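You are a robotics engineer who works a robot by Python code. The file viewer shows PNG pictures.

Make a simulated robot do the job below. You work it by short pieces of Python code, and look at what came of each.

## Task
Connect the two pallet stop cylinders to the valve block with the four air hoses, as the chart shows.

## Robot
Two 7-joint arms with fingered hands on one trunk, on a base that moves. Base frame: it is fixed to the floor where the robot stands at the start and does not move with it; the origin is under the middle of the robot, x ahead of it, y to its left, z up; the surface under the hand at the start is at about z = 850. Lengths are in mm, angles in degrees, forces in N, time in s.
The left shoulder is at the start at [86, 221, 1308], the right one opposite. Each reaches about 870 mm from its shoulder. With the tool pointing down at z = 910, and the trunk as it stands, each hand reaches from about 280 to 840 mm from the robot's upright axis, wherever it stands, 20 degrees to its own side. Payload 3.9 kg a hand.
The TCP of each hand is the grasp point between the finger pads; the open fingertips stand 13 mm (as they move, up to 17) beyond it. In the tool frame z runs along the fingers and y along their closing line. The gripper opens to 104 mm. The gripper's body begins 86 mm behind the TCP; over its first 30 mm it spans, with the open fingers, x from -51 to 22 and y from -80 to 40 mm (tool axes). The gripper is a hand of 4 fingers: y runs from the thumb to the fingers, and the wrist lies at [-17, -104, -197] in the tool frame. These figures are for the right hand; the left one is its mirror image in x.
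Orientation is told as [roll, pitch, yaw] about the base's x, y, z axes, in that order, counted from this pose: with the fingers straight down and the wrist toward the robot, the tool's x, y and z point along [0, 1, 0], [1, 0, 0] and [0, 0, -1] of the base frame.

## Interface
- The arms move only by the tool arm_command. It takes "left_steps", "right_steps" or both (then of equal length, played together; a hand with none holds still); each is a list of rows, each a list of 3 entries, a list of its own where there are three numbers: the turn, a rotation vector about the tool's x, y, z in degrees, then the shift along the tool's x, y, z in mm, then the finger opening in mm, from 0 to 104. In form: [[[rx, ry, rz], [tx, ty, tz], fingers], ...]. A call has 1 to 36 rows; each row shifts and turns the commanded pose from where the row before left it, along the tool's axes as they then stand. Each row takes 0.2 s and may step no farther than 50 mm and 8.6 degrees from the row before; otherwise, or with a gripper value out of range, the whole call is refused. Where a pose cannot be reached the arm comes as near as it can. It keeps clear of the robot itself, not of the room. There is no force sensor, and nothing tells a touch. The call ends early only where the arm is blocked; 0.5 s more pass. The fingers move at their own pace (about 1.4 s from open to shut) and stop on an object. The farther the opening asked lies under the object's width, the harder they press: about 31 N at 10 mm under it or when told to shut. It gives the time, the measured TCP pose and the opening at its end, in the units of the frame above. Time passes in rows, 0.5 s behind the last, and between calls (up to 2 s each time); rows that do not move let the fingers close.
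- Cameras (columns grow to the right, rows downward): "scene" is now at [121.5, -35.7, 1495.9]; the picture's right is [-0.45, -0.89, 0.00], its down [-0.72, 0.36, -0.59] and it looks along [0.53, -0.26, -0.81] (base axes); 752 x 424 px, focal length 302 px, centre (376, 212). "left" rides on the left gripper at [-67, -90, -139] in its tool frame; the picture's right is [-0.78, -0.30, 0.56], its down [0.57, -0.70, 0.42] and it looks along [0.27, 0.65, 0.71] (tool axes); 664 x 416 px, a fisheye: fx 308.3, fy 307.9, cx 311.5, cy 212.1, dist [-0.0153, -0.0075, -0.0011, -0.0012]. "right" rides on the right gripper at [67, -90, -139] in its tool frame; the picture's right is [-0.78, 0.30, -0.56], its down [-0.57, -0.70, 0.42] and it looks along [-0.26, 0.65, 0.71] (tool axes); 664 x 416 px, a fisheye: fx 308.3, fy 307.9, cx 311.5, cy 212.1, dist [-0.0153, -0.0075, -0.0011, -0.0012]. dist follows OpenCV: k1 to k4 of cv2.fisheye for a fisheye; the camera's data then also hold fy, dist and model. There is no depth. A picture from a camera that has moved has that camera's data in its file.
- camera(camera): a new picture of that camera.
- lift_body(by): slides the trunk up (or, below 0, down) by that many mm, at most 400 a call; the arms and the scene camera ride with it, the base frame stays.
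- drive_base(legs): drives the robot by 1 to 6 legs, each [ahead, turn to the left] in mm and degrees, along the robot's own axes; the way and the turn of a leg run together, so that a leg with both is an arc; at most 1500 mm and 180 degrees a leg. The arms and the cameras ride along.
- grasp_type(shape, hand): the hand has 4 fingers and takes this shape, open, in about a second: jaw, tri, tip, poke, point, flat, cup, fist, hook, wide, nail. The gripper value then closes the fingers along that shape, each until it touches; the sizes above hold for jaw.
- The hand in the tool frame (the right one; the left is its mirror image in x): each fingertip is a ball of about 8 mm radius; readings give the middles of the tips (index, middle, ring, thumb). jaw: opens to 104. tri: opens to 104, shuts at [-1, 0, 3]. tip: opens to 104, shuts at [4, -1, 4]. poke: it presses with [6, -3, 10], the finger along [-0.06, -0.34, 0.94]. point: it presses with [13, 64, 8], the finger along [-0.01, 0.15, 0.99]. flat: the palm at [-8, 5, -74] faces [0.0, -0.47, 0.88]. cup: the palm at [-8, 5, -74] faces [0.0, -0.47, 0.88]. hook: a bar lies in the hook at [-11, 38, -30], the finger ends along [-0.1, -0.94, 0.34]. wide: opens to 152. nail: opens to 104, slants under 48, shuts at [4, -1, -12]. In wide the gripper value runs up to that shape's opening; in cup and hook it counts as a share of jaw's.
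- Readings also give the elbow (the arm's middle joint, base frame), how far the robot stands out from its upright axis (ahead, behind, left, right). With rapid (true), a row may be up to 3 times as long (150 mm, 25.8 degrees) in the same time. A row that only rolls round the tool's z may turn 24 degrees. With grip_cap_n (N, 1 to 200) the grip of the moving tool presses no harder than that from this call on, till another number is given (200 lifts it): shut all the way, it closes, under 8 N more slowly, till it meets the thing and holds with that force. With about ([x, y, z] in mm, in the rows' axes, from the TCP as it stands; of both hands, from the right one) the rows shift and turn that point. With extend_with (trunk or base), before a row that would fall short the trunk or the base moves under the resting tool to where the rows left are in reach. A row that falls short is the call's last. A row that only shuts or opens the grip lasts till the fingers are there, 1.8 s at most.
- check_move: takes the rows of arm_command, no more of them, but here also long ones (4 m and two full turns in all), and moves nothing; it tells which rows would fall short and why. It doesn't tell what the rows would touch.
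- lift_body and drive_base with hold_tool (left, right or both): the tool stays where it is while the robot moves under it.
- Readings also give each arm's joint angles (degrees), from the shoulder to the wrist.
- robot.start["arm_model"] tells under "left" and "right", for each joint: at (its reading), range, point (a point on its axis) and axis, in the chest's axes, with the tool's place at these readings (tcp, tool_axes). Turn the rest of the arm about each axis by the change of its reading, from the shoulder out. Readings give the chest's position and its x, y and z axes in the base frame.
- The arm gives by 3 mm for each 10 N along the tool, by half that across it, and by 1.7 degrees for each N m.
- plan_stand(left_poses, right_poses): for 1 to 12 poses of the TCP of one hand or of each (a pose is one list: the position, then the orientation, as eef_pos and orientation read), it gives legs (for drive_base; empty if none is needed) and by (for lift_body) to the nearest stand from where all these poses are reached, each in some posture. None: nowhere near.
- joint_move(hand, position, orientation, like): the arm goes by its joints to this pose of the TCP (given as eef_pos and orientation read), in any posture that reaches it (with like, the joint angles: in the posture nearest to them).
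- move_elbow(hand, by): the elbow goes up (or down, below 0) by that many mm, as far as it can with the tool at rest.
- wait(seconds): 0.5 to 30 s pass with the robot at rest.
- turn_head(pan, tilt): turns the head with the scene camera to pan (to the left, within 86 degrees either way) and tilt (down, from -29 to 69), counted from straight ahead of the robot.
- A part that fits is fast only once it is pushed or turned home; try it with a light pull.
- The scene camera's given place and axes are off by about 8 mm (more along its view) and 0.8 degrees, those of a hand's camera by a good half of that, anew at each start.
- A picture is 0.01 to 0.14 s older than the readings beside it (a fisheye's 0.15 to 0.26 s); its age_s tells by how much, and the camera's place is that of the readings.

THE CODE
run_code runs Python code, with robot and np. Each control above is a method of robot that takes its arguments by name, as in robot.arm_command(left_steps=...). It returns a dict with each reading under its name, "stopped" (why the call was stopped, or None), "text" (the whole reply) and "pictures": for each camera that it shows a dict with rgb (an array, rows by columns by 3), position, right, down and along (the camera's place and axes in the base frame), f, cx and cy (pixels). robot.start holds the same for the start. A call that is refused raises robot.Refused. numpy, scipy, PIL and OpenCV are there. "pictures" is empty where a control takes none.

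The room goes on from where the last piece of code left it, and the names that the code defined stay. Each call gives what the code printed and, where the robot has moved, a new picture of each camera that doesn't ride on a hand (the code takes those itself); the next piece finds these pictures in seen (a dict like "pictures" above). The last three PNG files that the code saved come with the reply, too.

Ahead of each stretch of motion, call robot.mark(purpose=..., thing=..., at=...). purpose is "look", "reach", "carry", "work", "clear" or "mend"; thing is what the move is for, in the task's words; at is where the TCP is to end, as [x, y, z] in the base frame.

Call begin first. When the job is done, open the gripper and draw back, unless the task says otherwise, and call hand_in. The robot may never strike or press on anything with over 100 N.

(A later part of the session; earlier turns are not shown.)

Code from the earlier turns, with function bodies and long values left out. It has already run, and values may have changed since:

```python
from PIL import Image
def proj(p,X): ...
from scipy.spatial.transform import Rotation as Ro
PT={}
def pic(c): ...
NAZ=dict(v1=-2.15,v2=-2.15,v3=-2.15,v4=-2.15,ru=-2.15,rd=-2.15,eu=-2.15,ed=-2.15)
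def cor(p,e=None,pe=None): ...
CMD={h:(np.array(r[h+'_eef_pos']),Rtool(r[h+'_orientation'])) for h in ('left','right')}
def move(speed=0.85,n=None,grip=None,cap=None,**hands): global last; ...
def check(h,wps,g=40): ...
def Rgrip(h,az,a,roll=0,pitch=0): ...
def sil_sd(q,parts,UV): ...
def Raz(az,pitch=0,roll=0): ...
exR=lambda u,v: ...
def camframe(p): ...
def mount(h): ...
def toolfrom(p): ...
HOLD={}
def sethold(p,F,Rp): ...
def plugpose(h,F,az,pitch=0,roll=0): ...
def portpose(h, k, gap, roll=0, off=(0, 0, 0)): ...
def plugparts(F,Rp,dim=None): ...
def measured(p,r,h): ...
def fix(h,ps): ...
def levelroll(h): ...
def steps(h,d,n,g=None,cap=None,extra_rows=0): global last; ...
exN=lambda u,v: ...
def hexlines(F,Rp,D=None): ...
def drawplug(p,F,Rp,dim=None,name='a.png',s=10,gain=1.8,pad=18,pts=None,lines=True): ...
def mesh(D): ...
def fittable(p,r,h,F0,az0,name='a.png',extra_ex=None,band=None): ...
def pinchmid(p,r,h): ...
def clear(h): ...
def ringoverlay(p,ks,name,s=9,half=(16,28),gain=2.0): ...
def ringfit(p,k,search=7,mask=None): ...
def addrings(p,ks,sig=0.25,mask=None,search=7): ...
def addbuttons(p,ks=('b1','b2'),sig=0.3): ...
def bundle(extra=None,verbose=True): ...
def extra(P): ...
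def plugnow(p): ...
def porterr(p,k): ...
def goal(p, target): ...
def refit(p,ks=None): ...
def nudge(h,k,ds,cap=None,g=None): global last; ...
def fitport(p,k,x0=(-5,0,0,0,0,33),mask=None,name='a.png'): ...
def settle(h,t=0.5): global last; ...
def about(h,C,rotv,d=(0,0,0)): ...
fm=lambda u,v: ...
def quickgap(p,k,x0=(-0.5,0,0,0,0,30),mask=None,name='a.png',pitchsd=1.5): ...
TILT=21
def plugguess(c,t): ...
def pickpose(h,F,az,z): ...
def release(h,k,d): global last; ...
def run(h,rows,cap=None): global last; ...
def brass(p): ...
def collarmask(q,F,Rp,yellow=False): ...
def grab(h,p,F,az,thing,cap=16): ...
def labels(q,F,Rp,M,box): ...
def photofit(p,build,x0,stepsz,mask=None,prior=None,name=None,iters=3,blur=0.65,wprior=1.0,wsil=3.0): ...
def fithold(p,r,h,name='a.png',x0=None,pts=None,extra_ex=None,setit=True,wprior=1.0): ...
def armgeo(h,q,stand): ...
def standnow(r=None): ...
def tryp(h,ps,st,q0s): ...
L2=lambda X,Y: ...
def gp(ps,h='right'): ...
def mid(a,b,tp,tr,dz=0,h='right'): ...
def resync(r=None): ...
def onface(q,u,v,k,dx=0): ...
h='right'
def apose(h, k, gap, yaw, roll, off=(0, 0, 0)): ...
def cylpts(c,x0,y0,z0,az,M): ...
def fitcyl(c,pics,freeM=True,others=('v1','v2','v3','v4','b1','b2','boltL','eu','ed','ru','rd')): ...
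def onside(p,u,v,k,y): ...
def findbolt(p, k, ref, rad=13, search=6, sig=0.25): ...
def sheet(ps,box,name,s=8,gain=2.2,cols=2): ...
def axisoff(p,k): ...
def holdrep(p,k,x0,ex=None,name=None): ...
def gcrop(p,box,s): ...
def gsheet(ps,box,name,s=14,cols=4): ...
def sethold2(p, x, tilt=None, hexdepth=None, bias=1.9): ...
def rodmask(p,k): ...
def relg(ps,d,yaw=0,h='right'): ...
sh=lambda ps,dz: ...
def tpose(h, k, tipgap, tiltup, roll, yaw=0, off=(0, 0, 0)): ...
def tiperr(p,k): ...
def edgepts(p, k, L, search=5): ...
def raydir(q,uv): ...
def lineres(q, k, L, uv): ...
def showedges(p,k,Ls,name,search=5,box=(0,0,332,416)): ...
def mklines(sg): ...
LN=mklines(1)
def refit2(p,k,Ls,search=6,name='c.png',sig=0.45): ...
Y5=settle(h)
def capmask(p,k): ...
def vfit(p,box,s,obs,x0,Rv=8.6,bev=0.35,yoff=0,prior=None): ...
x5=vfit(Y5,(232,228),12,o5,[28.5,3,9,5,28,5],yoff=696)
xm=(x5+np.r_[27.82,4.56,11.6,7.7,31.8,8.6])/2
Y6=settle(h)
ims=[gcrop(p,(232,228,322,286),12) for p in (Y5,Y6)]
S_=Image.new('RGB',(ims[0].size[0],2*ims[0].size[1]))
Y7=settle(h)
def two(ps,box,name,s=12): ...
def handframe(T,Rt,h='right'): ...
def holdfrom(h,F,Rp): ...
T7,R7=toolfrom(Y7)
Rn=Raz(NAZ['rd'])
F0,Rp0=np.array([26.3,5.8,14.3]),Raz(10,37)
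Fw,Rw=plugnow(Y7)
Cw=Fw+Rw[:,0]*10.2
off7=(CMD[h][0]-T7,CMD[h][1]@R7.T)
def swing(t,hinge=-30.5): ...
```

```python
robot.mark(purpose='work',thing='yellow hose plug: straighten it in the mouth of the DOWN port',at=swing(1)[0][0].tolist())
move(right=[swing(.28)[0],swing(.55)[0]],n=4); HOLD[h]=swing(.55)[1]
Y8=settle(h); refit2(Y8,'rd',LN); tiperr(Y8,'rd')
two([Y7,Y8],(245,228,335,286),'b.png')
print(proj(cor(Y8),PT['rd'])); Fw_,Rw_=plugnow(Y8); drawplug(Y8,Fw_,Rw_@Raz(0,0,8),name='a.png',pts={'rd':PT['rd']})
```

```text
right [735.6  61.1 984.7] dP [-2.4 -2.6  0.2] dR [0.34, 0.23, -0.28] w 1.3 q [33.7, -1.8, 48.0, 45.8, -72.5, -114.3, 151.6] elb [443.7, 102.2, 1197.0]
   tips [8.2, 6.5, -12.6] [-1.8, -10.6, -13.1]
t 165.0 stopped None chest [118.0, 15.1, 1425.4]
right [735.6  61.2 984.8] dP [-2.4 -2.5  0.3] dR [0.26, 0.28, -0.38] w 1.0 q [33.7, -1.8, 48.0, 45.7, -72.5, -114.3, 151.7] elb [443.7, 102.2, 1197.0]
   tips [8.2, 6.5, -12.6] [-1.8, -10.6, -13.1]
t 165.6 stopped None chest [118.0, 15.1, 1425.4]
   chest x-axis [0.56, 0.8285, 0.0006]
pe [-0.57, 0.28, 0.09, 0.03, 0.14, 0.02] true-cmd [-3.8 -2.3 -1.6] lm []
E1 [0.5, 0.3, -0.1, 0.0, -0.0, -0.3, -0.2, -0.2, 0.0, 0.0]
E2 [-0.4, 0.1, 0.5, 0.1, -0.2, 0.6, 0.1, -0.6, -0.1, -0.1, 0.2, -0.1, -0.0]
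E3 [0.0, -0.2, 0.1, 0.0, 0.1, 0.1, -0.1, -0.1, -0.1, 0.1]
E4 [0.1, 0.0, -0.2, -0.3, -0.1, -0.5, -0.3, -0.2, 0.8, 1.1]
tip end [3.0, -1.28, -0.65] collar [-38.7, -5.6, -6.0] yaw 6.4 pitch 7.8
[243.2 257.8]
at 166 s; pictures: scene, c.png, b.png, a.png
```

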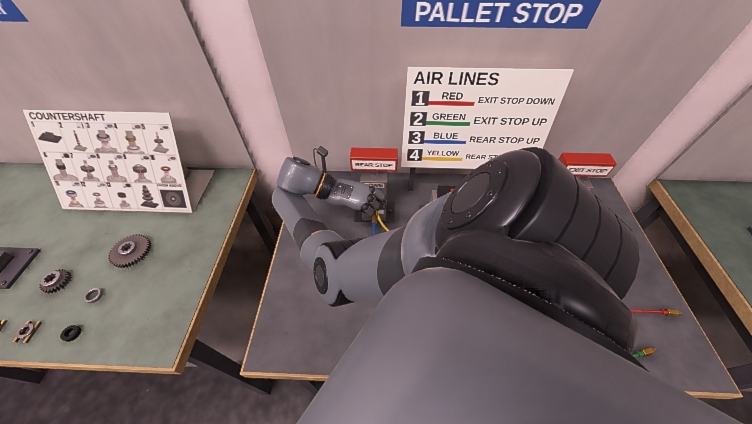

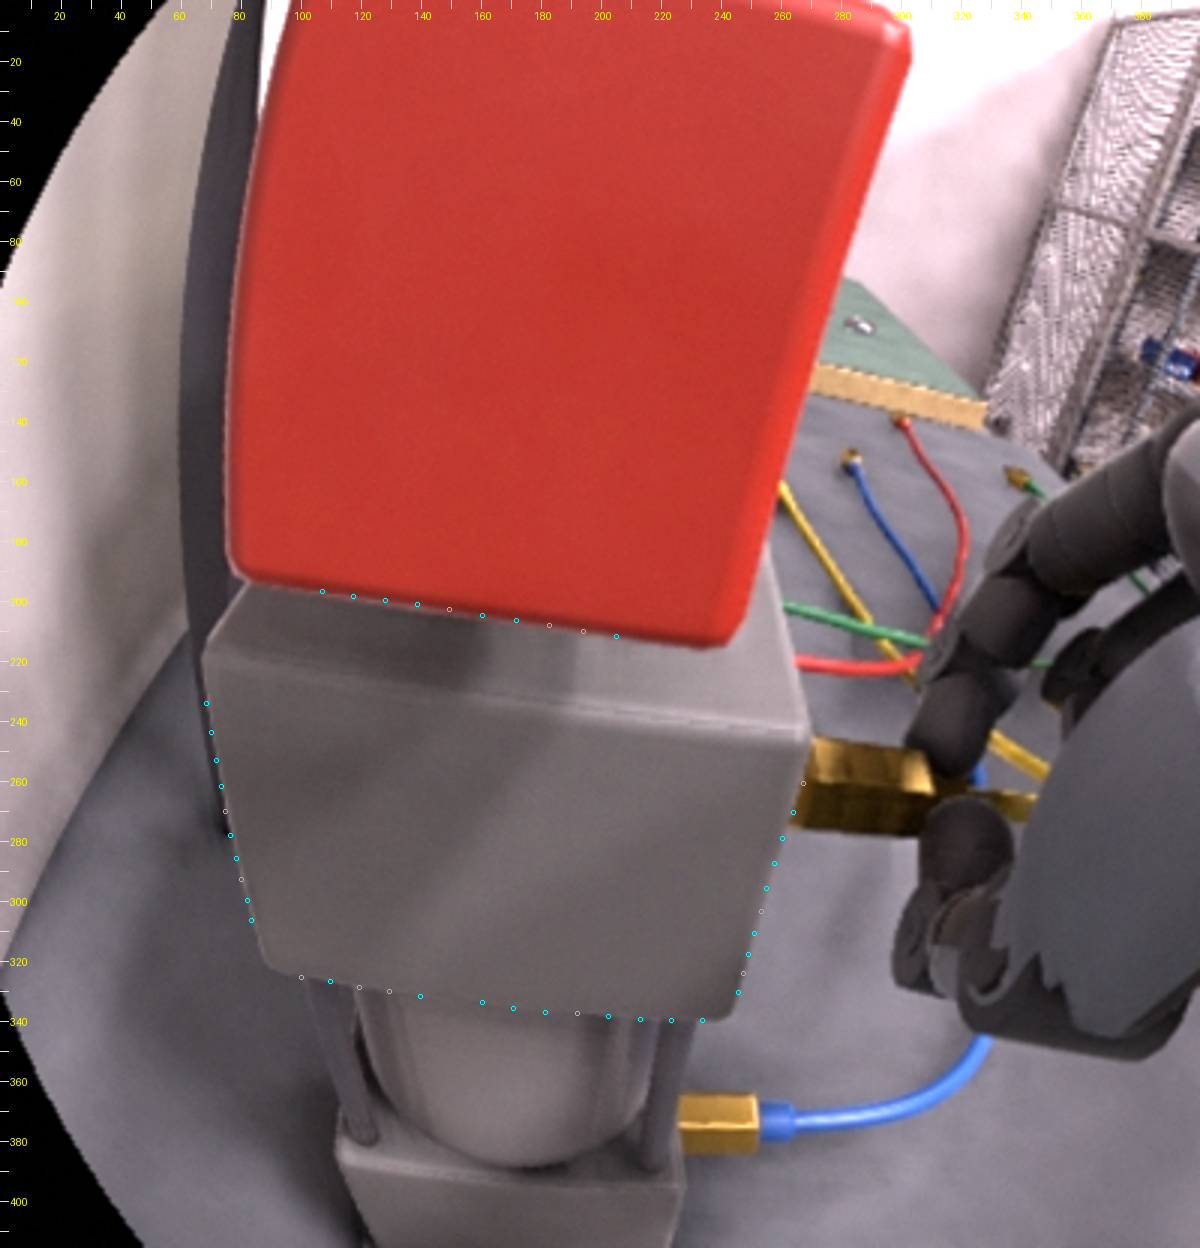

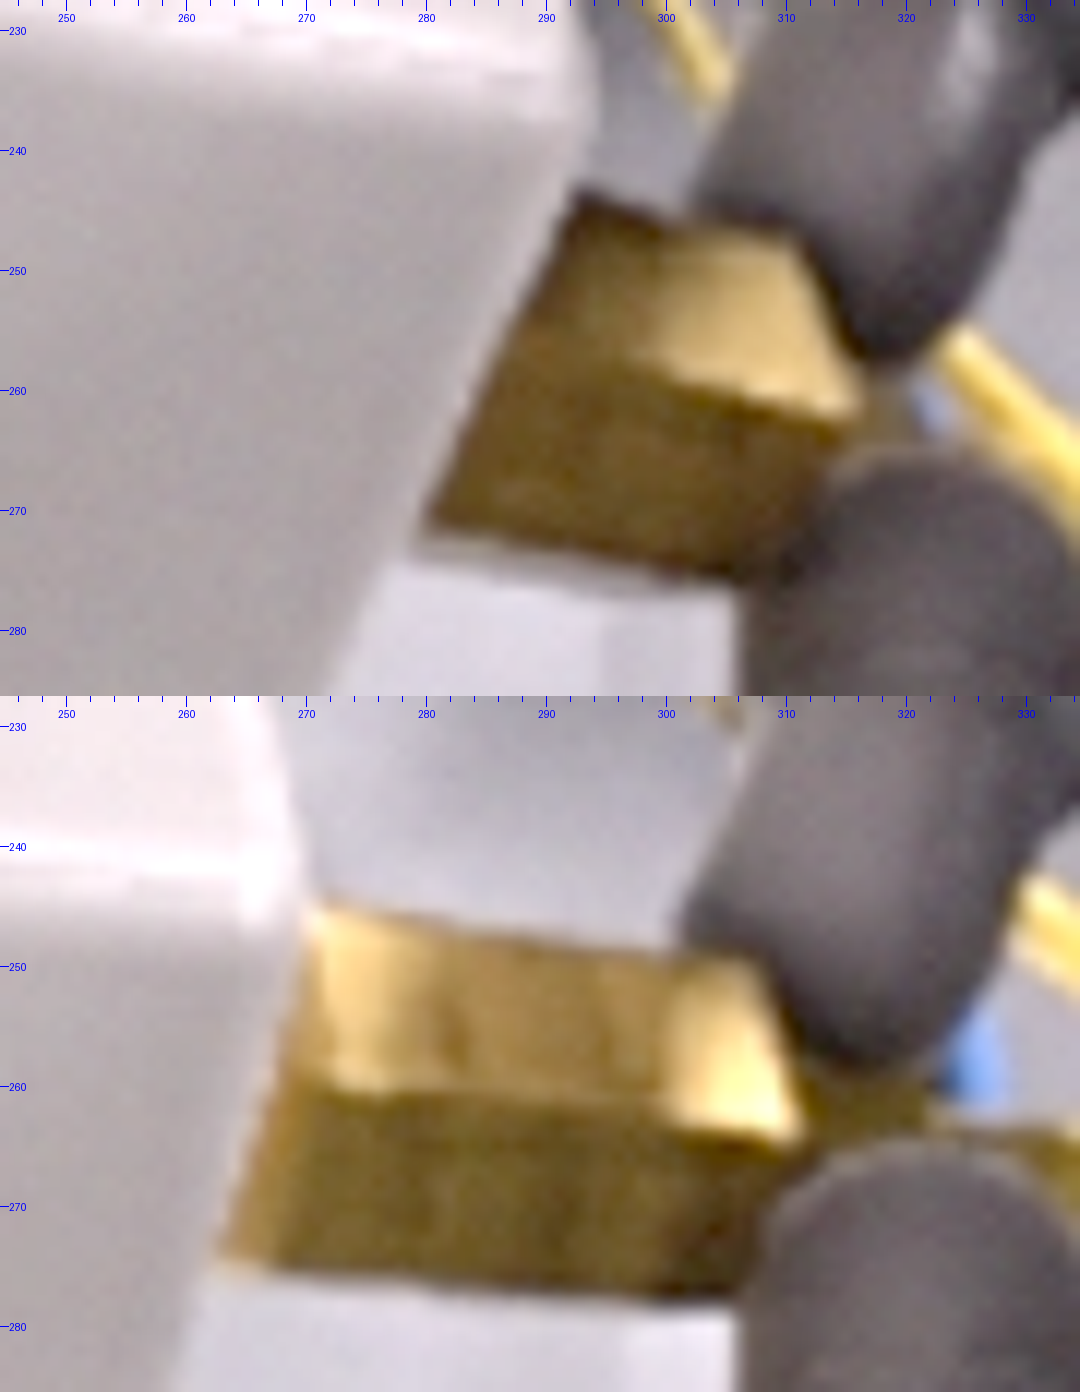

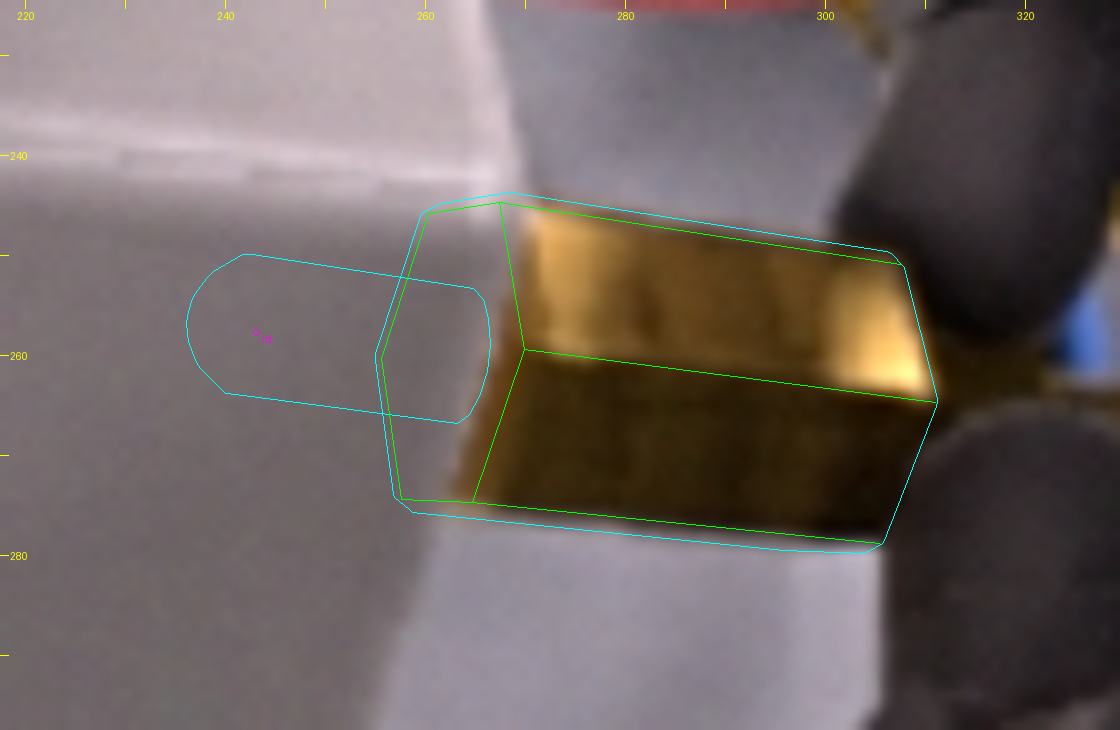

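```python
sh2=lambda ps,d:(ps[0]+Rn@np.array(d,float),ps[1])
move(right=[sh2(swing(.8)[0],[.2,.5,.2]),sh2(swing(1)[0],[.5,.9,.2])],n=4); HOLD[h]=swing(1)[1]
Y9=settle(h); refit2(Y9,'rd',LN); tiperr(Y9,'rd'); print(axisoff(Y9,'rd'))
cm=capmask(Y9,'rd')
x=quickgap(Y9,'rd',x0=(-10,0,0,0,0,-20),mask=lambda u,v:fm(u,v)|cm(u,v))
two([Y8,Y9],(245,228,335,286),'b.png')
```

```text
right [739.4  65.6 989.5] dP [-0.1 -3.4 -1. ] dR [0.02, 0.34, -0.28] w 0.1 q [32.9, -1.5, 44.6, 45.1, -71.6, -115.2, 155.5] elb [444.4, 100.5, 1196.7]
   tips [7.5, 6.4, -11.0] [-3.0, -11.5, -12.3]
t 166.6 stopped None chest [119.0, 15.9, 1426.0]
right [739.4  65.7 989.7] dP [-0.1 -3.3 -0.8] dR [0.02, 0.34, -0.28] w 0.1 q [33.0, -1.4, 44.6, 45.1, -71.6, -115.2, 155.5] elb [444.4, 100.5, 1196.7]
   tips [7.5, 6.4, -11.0] [-3.0, -11.5, -12.3]
t 167.1 stopped None chest [118.7, 16.1, 1426.0]
   chest x-axis [0.5601, 0.8284, 0.0004]
pe [-0.17, 0.04, 0.33, 0.01, 0.14, 0.03] true-cmd [-2.7 -3.4 -2.2] lm []
E1 [0.5, 0.3, 0.1, -0.1, -0.2, -0.2, -0.2, 0.1, -0.2, -0.0]
E2 [-0.2, 0.3, 0.3, 0.1, 0.0, -0.4, -0.1, -0.7, 2.0, -0.1, 0.2, -0.2, -0.2]
E3 [0.0, 0.1, -0.0, -0.0, 0.0, -0.1, 0.0, -0.0, -0.1, 0.0]
E4 [-0.0, -0.0, -0.2, -0.3, -0.5, -0.1, -0.5, -0.1, 1.3, 0.8]
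tip end [4.56, -1.41, -1.16] collar [-37.7, -1.1, -1.0] yaw -0.4 pitch -0.3
([0.11, 2.08, -3.22], 'yaw 8.3 pitch 7.3')
rd gap/y/z/yaw/pitch/roll [-7.1, -0.23, -0.09, 3.07, 0.34, -23.73] 0.282
at 167 s; pictures: scene, c.png, a.png, b.png
```

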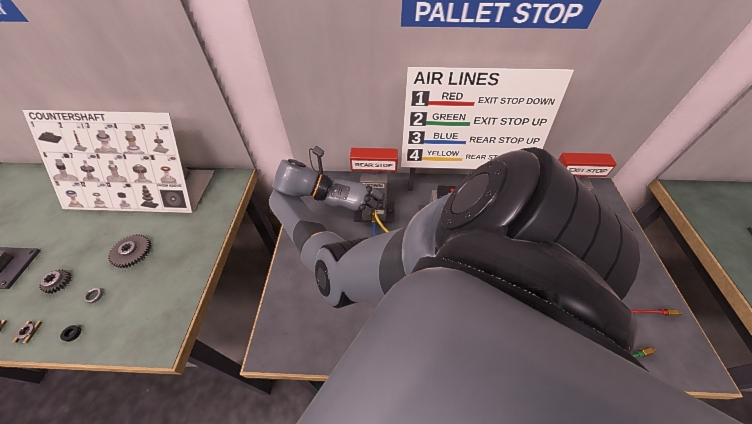

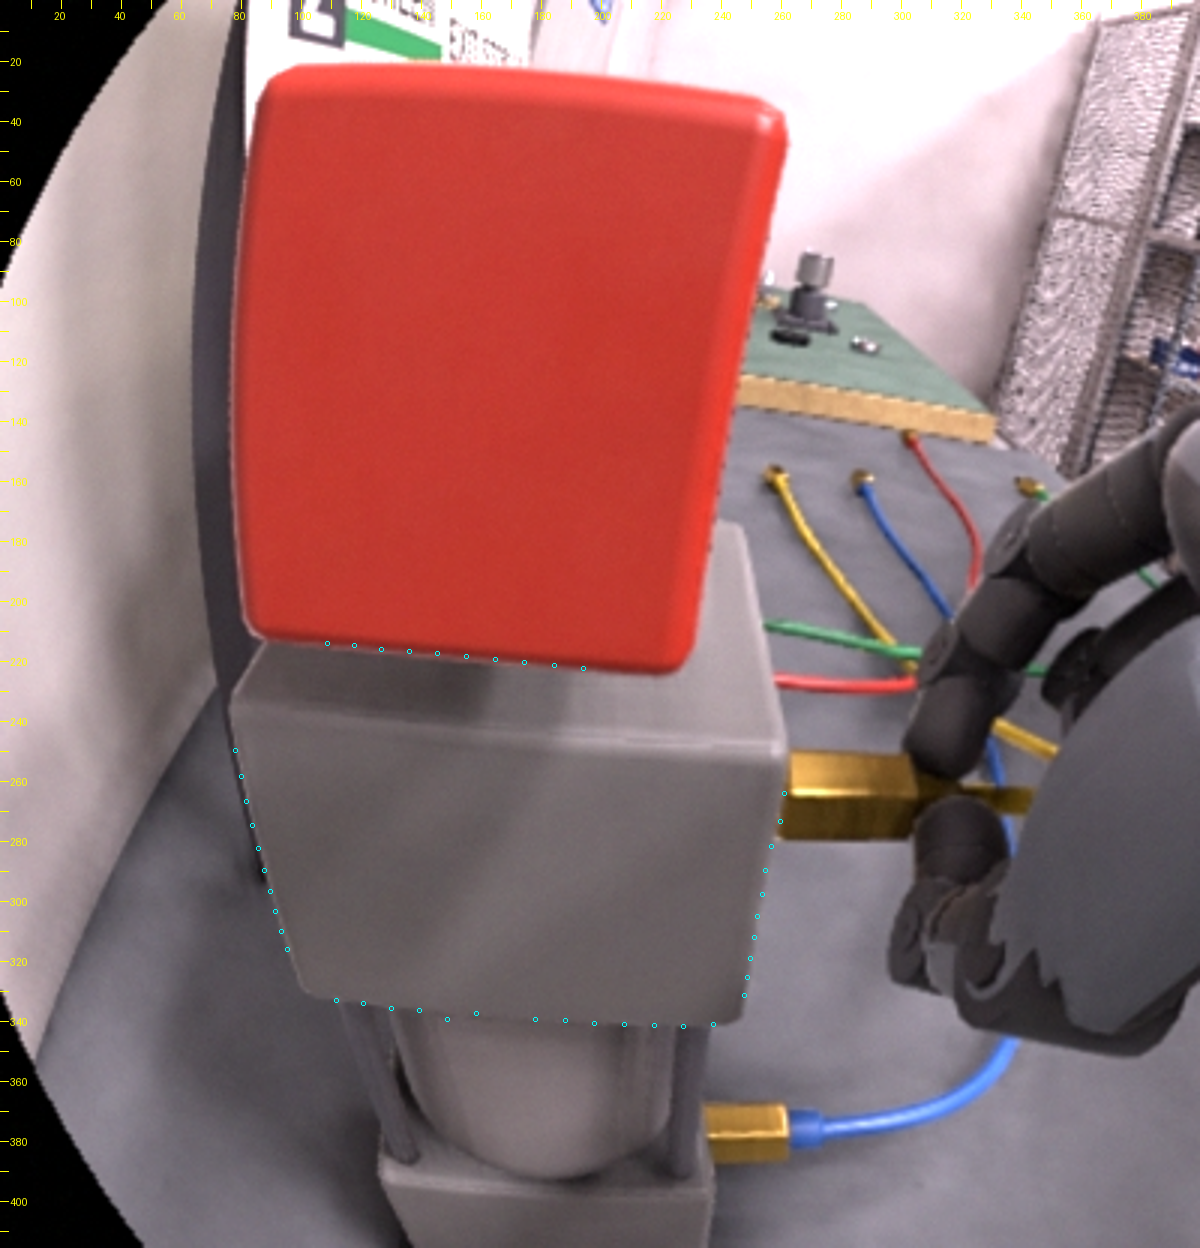

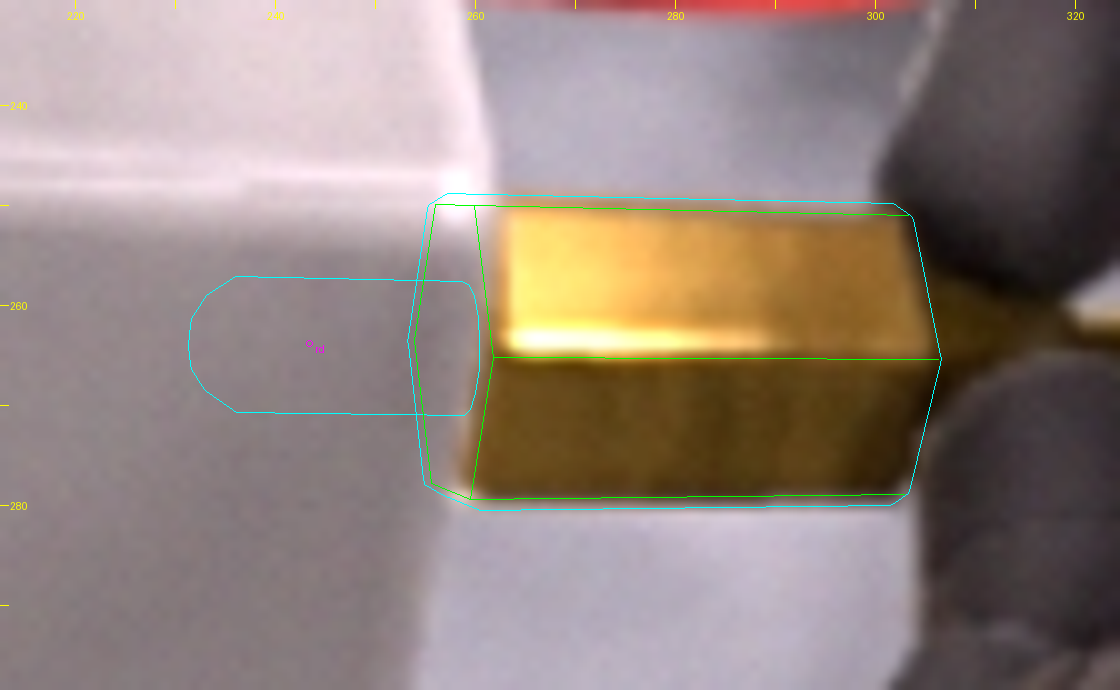

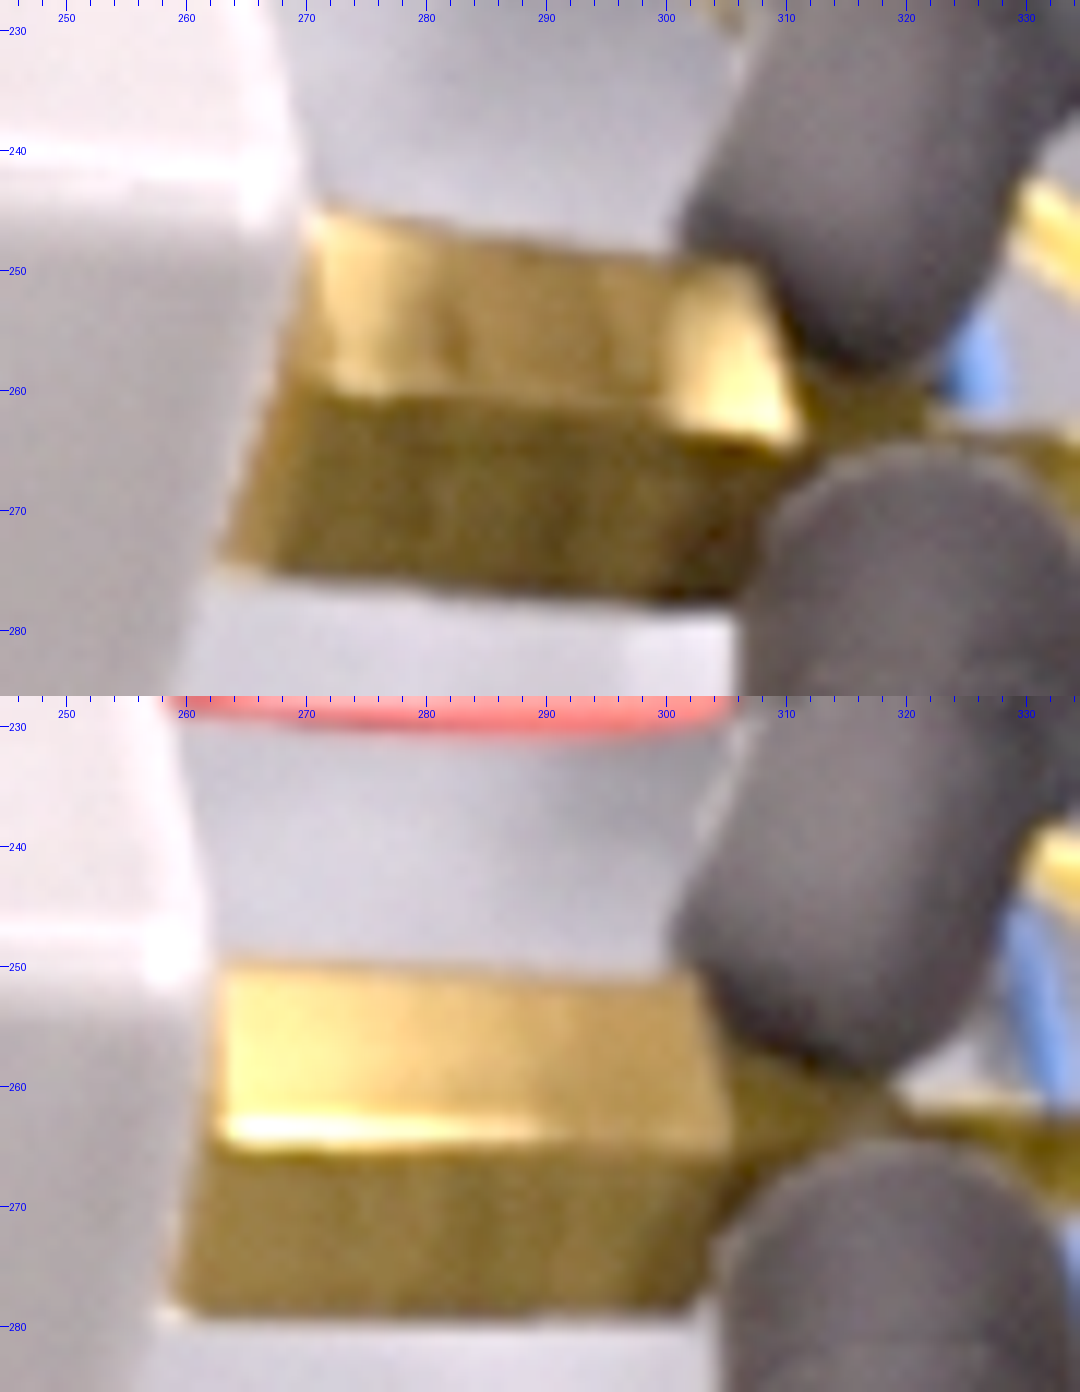

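```python
robot.mark(purpose='work',thing='yellow hose plug into the rear stop DOWN port',at=(CMD[h][0]+Rn@[17,3,-1.4]).tolist())
nudge(h,'rd',[[1.8,.5,-1.0],[2.2,.6,-.5],[2.2,.5,0]],cap=20)
Y10=settle(h); refit2(Y10,'rd',LN,name=None); print(axisoff(Y10,'rd'))
cm=capmask(Y10,'rd')
x=quickgap(Y10,'rd',x0=(-6,0,0,0,0,-23),mask=lambda u,v:fm(u,v)|cm(u,v))
two([Y9,Y10],(250,228,345,290),'b.png',11)
```

```text
right [740.3  67.8 989.5] dP [-5.5 -2.6  0.5] dR [0.02, 0.14, -0.4] w 0.1 q [33.7, -0.6, 44.7, 43.1, -71.2, -114.9, 156.5] elb [448.1, 104.5, 1198.8]
   tips [7.5, 6.4, -11.0] [-3.0, -11.5, -12.3]
t 168.1 stopped None chest [116.7, 15.1, 1425.8]
right [740.4  67.9 989.6] dP [-5.4 -2.5  0.6] dR [0.02, 0.14, -0.4] w 0.1 q [33.7, -0.6, 44.7, 43.1, -71.2, -114.9, 156.5] elb [448.1, 104.5, 1198.8]
   tips [8.6, 6.4, -11.1] [-3.0, -11.5, -12.3]
t 168.6 stopped None chest [116.7, 15.1, 1425.8]
   chest x-axis [0.5601, 0.8284, 0.0016]
pe [-0.88, -0.06, -0.0, 0.0, 0.09, 0.01] true-cmd [-7.  -3.8 -1.3] lm []
([0.27, 0.85, -3.21], 'yaw 8.3 pitch 7.0')
rd gap/y/z/yaw/pitch/roll [-5.24, -0.06, -0.13, 1.37, 0.81, -24.96] 0.283
at 169 s; pictures: scene, a.png, b.png
```

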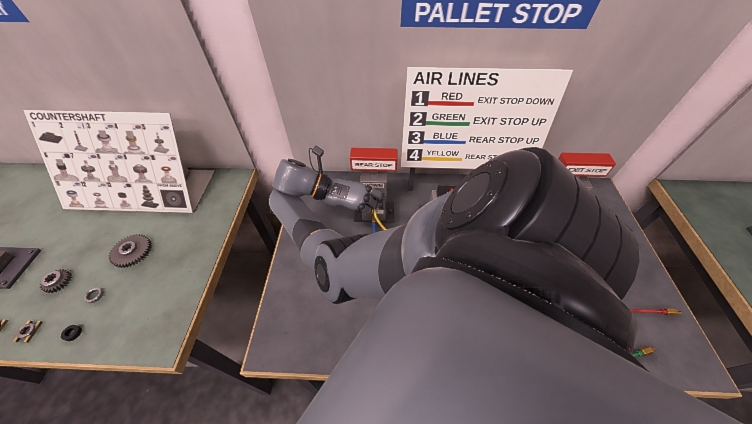

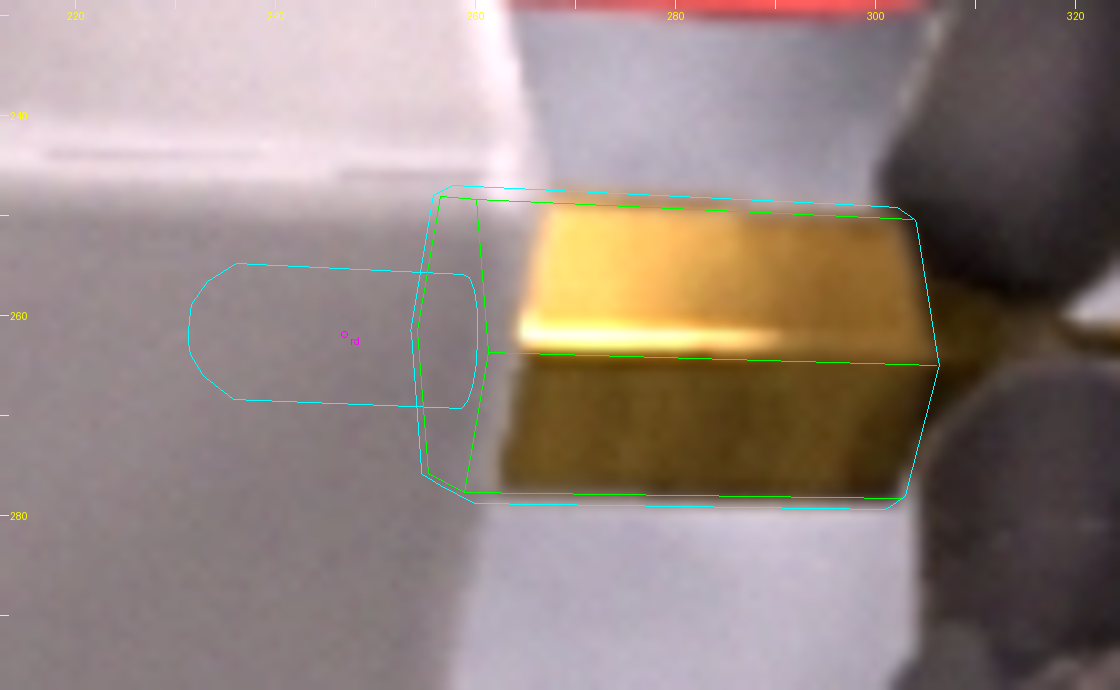

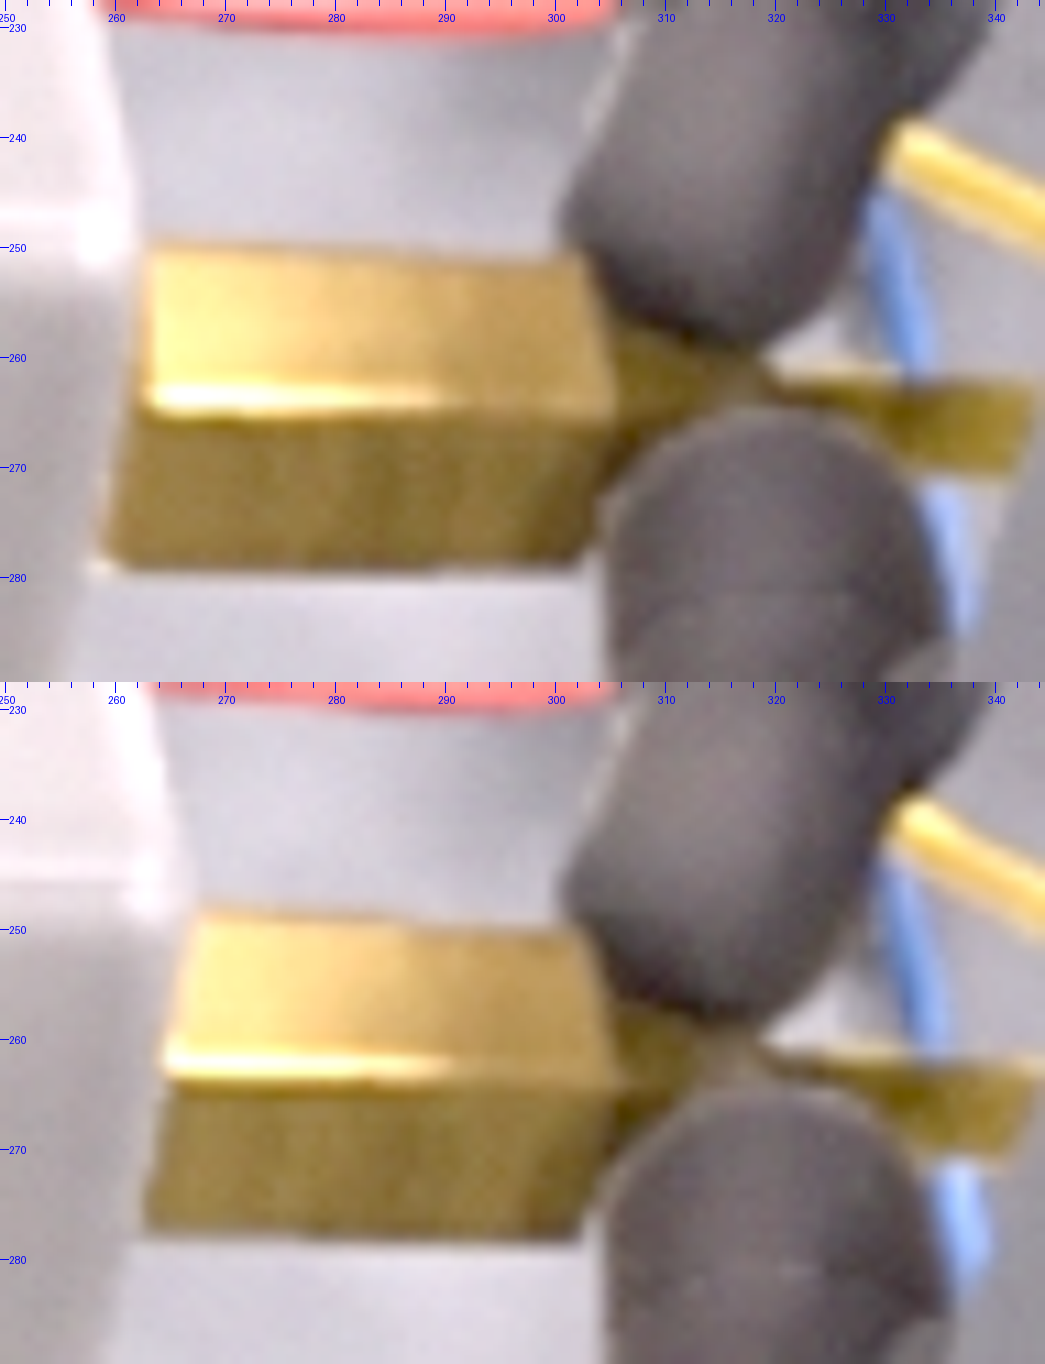

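```python
nudge(h,'rd',[[2.4,.5,-.2],[2.4,.5,0],[2.4,.4,0]],cap=22)
Y11=settle(h); refit2(Y11,'rd',LN,name=None); print(axisoff(Y11,'rd'))
cm=capmask(Y11,'rd')
x=quickgap(Y11,'rd',x0=(-2,0,0,0,0,-24),mask=lambda u,v:fm(u,v)|cm(u,v))
two([Y10,Y11],(250,228,345,290),'b.png',11)
```

```text
right [746.4  67.5 989.3] dP [-6.6 -4.1  0.5] dR [-0.08, -0.02, -0.52] w 0.1 q [34.8, 0.8, 45.0, 40.6, -70.6, -114.6, 157.3] elb [453.7, 104.5, 1200.8]
   tips [8.6, 6.4, -11.1] [-2.5, -10.5, -11.5]
t 169.5 stopped None chest [114.0, 14.8, 1424.5]
right [746.4  67.5 989.3] dP [-6.6 -4.1  0.5] dR [-0.08, -0.02, -0.52] w 0.1 q [34.8, 0.8, 45.0, 40.6, -70.6, -114.6, 157.3] elb [453.7, 104.5, 1200.8]
   tips [8.6, 6.4, -11.1] [-2.5, -10.5, -11.5]
t 170.0 stopped None chest [114.4, 14.6, 1424.5]
   chest x-axis [0.5601, 0.8284, 0.0024]
pe [-0.16, -0.75, -0.23, -0.02, 0.08, 0.01] true-cmd [-9.4 -4.2 -0.9] lm []
([0.47, 0.16, -3.94], 'yaw 8.5 pitch 7.0')
rd gap/y/z/yaw/pitch/roll [-0.64, 0.05, -0.04, -0.08, 0.17, -24.49] 0.31
at 170 s; pictures: scene, a.png, b.png
```

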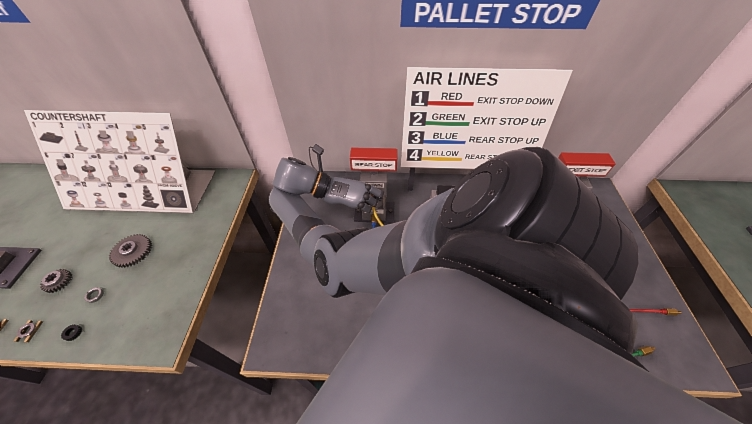

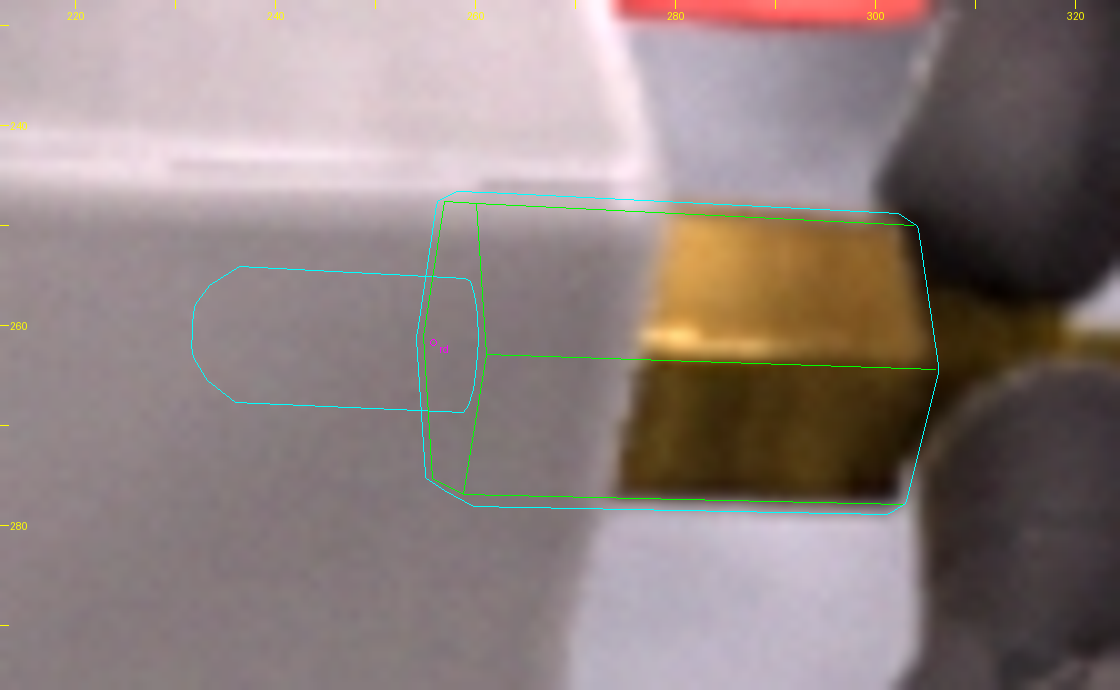

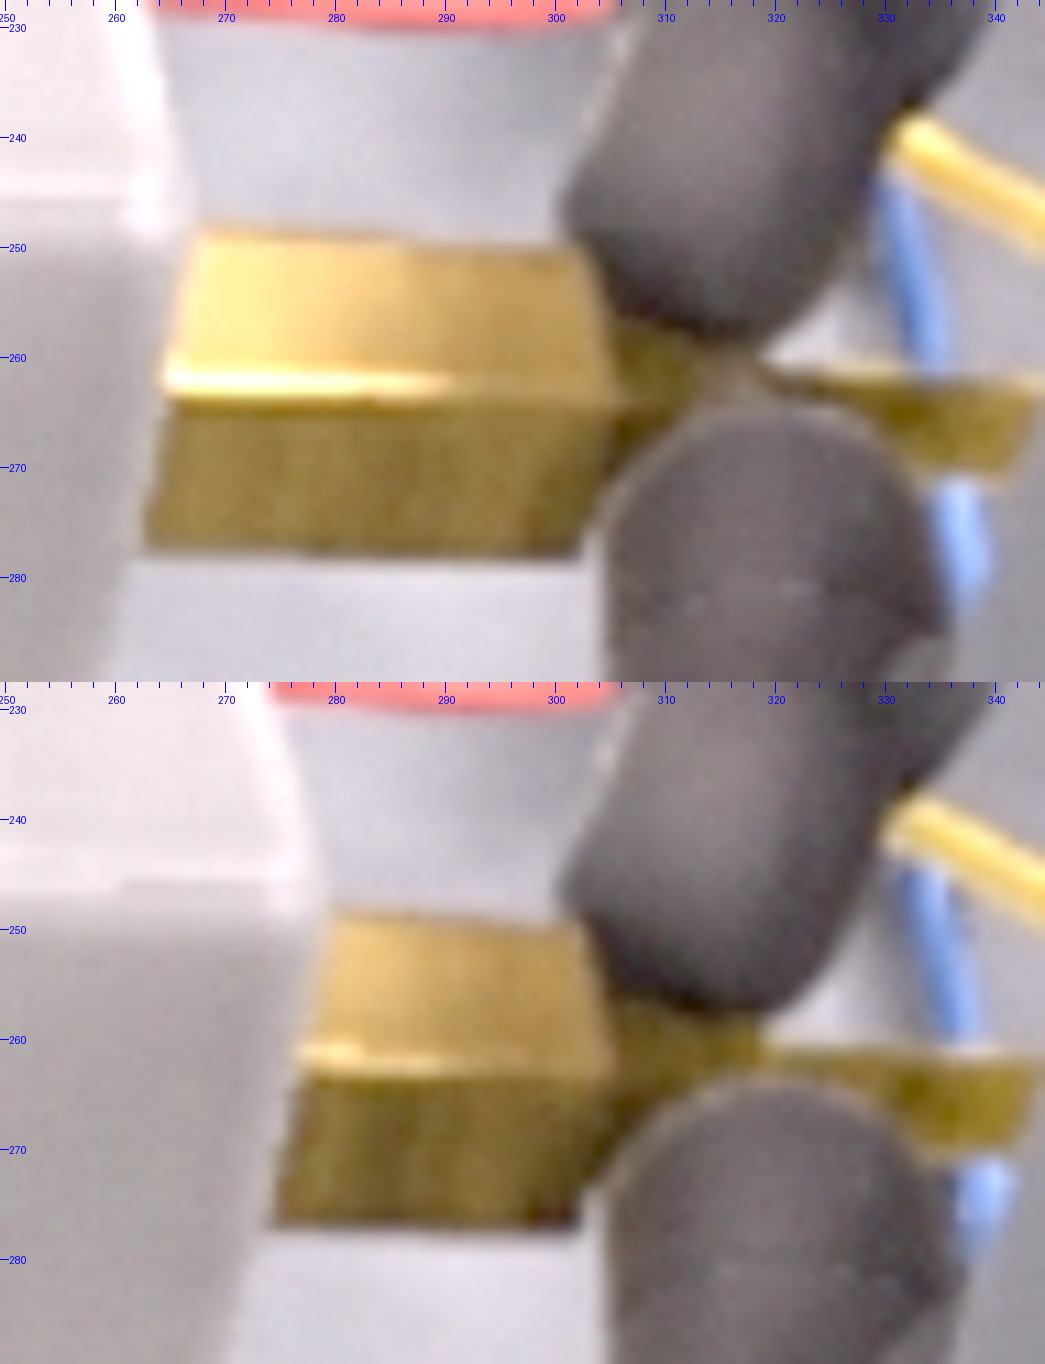

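```python
nudge(h,'rd',[[1.5,.2,0]],cap=22)
Y12=settle(h); refit2(Y12,'rd',LN,name=None); cm=capmask(Y12,'rd')
x=quickgap(Y12,'rd',x0=(-1,0,0,0,0,-24),mask=lambda u,v:fm(u,v)|cm(u,v),name=None)
robot.mark(purpose='work',thing='yellow hose plug in the rear stop DOWN port: light pull',at=(CMD[h][0]+Rn@[-12,-3,0]).tolist())
nudge(h,'rd',[[-4,-1.4,0],[-4,-1.3,0],[-2.2,-.6,0],[-1.8,-.3,0]],cap=16)
Y13=settle(h); refit2(Y13,'rd',LN,name=None); cm=capmask(Y13,'rd')
x=quickgap(Y13,'rd',x0=(-1,0,0,0,0,-24),mask=lambda u,v:fm(u,v)|cm(u,v))
two([Y12,Y13],(250,228,345,290),'b.png',11)
```

```text
right [746.5  67.5 989.3] dP [-8.  -4.2  0.5] dR [-0.08, -0.02, -0.52] w 0.1 q [34.9, 0.8, 45.0, 40.5, -70.6, -114.6, 157.3] elb [453.7, 104.5, 1200.8]
   tips [8.6, 6.4, -11.1] [-2.5, -10.5, -11.5]
t 170.2 stopped None chest [114.2, 14.7, 1424.5]
right [746.5  67.6 989.4] dP [-8.  -4.1  0.6] dR [-0.16, 0.03, -0.52] w 0.1 q [35.1, 1.1, 45.1, 39.9, -70.5, -114.6, 157.6] elb [456.1, 101.5, 1202.5]
   tips [8.6, 6.4, -11.1] [-2.5, -10.5, -11.5]
t 170.7 stopped None chest [113.9, 13.7, 1426.2]
   chest x-axis [0.56, 0.8285, 0.003]
pe [-0.12, -0.77, -0.42, -0.05, 0.09, 0.02] true-cmd [-10.8  -4.3  -0.9] lm []
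rd gap/y/z/yaw/pitch/roll [-0.72, 0.1, -0.08, 0.86, 0.21, -24.8] 0.318
right [746.6  68.1 989.1] dP [ 4.2 -0.4  0.3] dR [0.14, -0.05, -0.06] w 0.1 q [33.3, -0.8, 44.3, 44.2, -71.3, -114.7, 155.9] elb [448.2, 102.2, 1195.3]
   tips [8.3, 5.6, -10.2] [-1.8, -10.9, -11.4]
t 171.9 stopped None chest [120.2, 16.4, 1424.1]
right [746.6  68.  989.1] dP [ 4.2 -0.5  0.3] dR [0.14, -0.05, -0.06] w 0.1 q [33.3, -0.7, 44.3, 44.1, -71.3, -114.7, 155.9] elb [448.2, 102.2, 1195.3]
   tips [8.4, 5.8, -10.7] [-1.8, -10.9, -11.4]
t 172.4 stopped None chest [119.9, 16.4, 1424.1]
   chest x-axis [0.56, 0.8285, -0.0004]
pe [-0.4, -1.23, -0.75, -0.05, 0.14, 0.01] true-cmd [ 0.7 -1.9 -0.7] lm []
rd gap/y/z/yaw/pitch/roll [-0.47, 0.12, -0.06, -0.72, 0.21, -24.47] 0.302
at 172 s; pictures: scene, a.png, b.png
```

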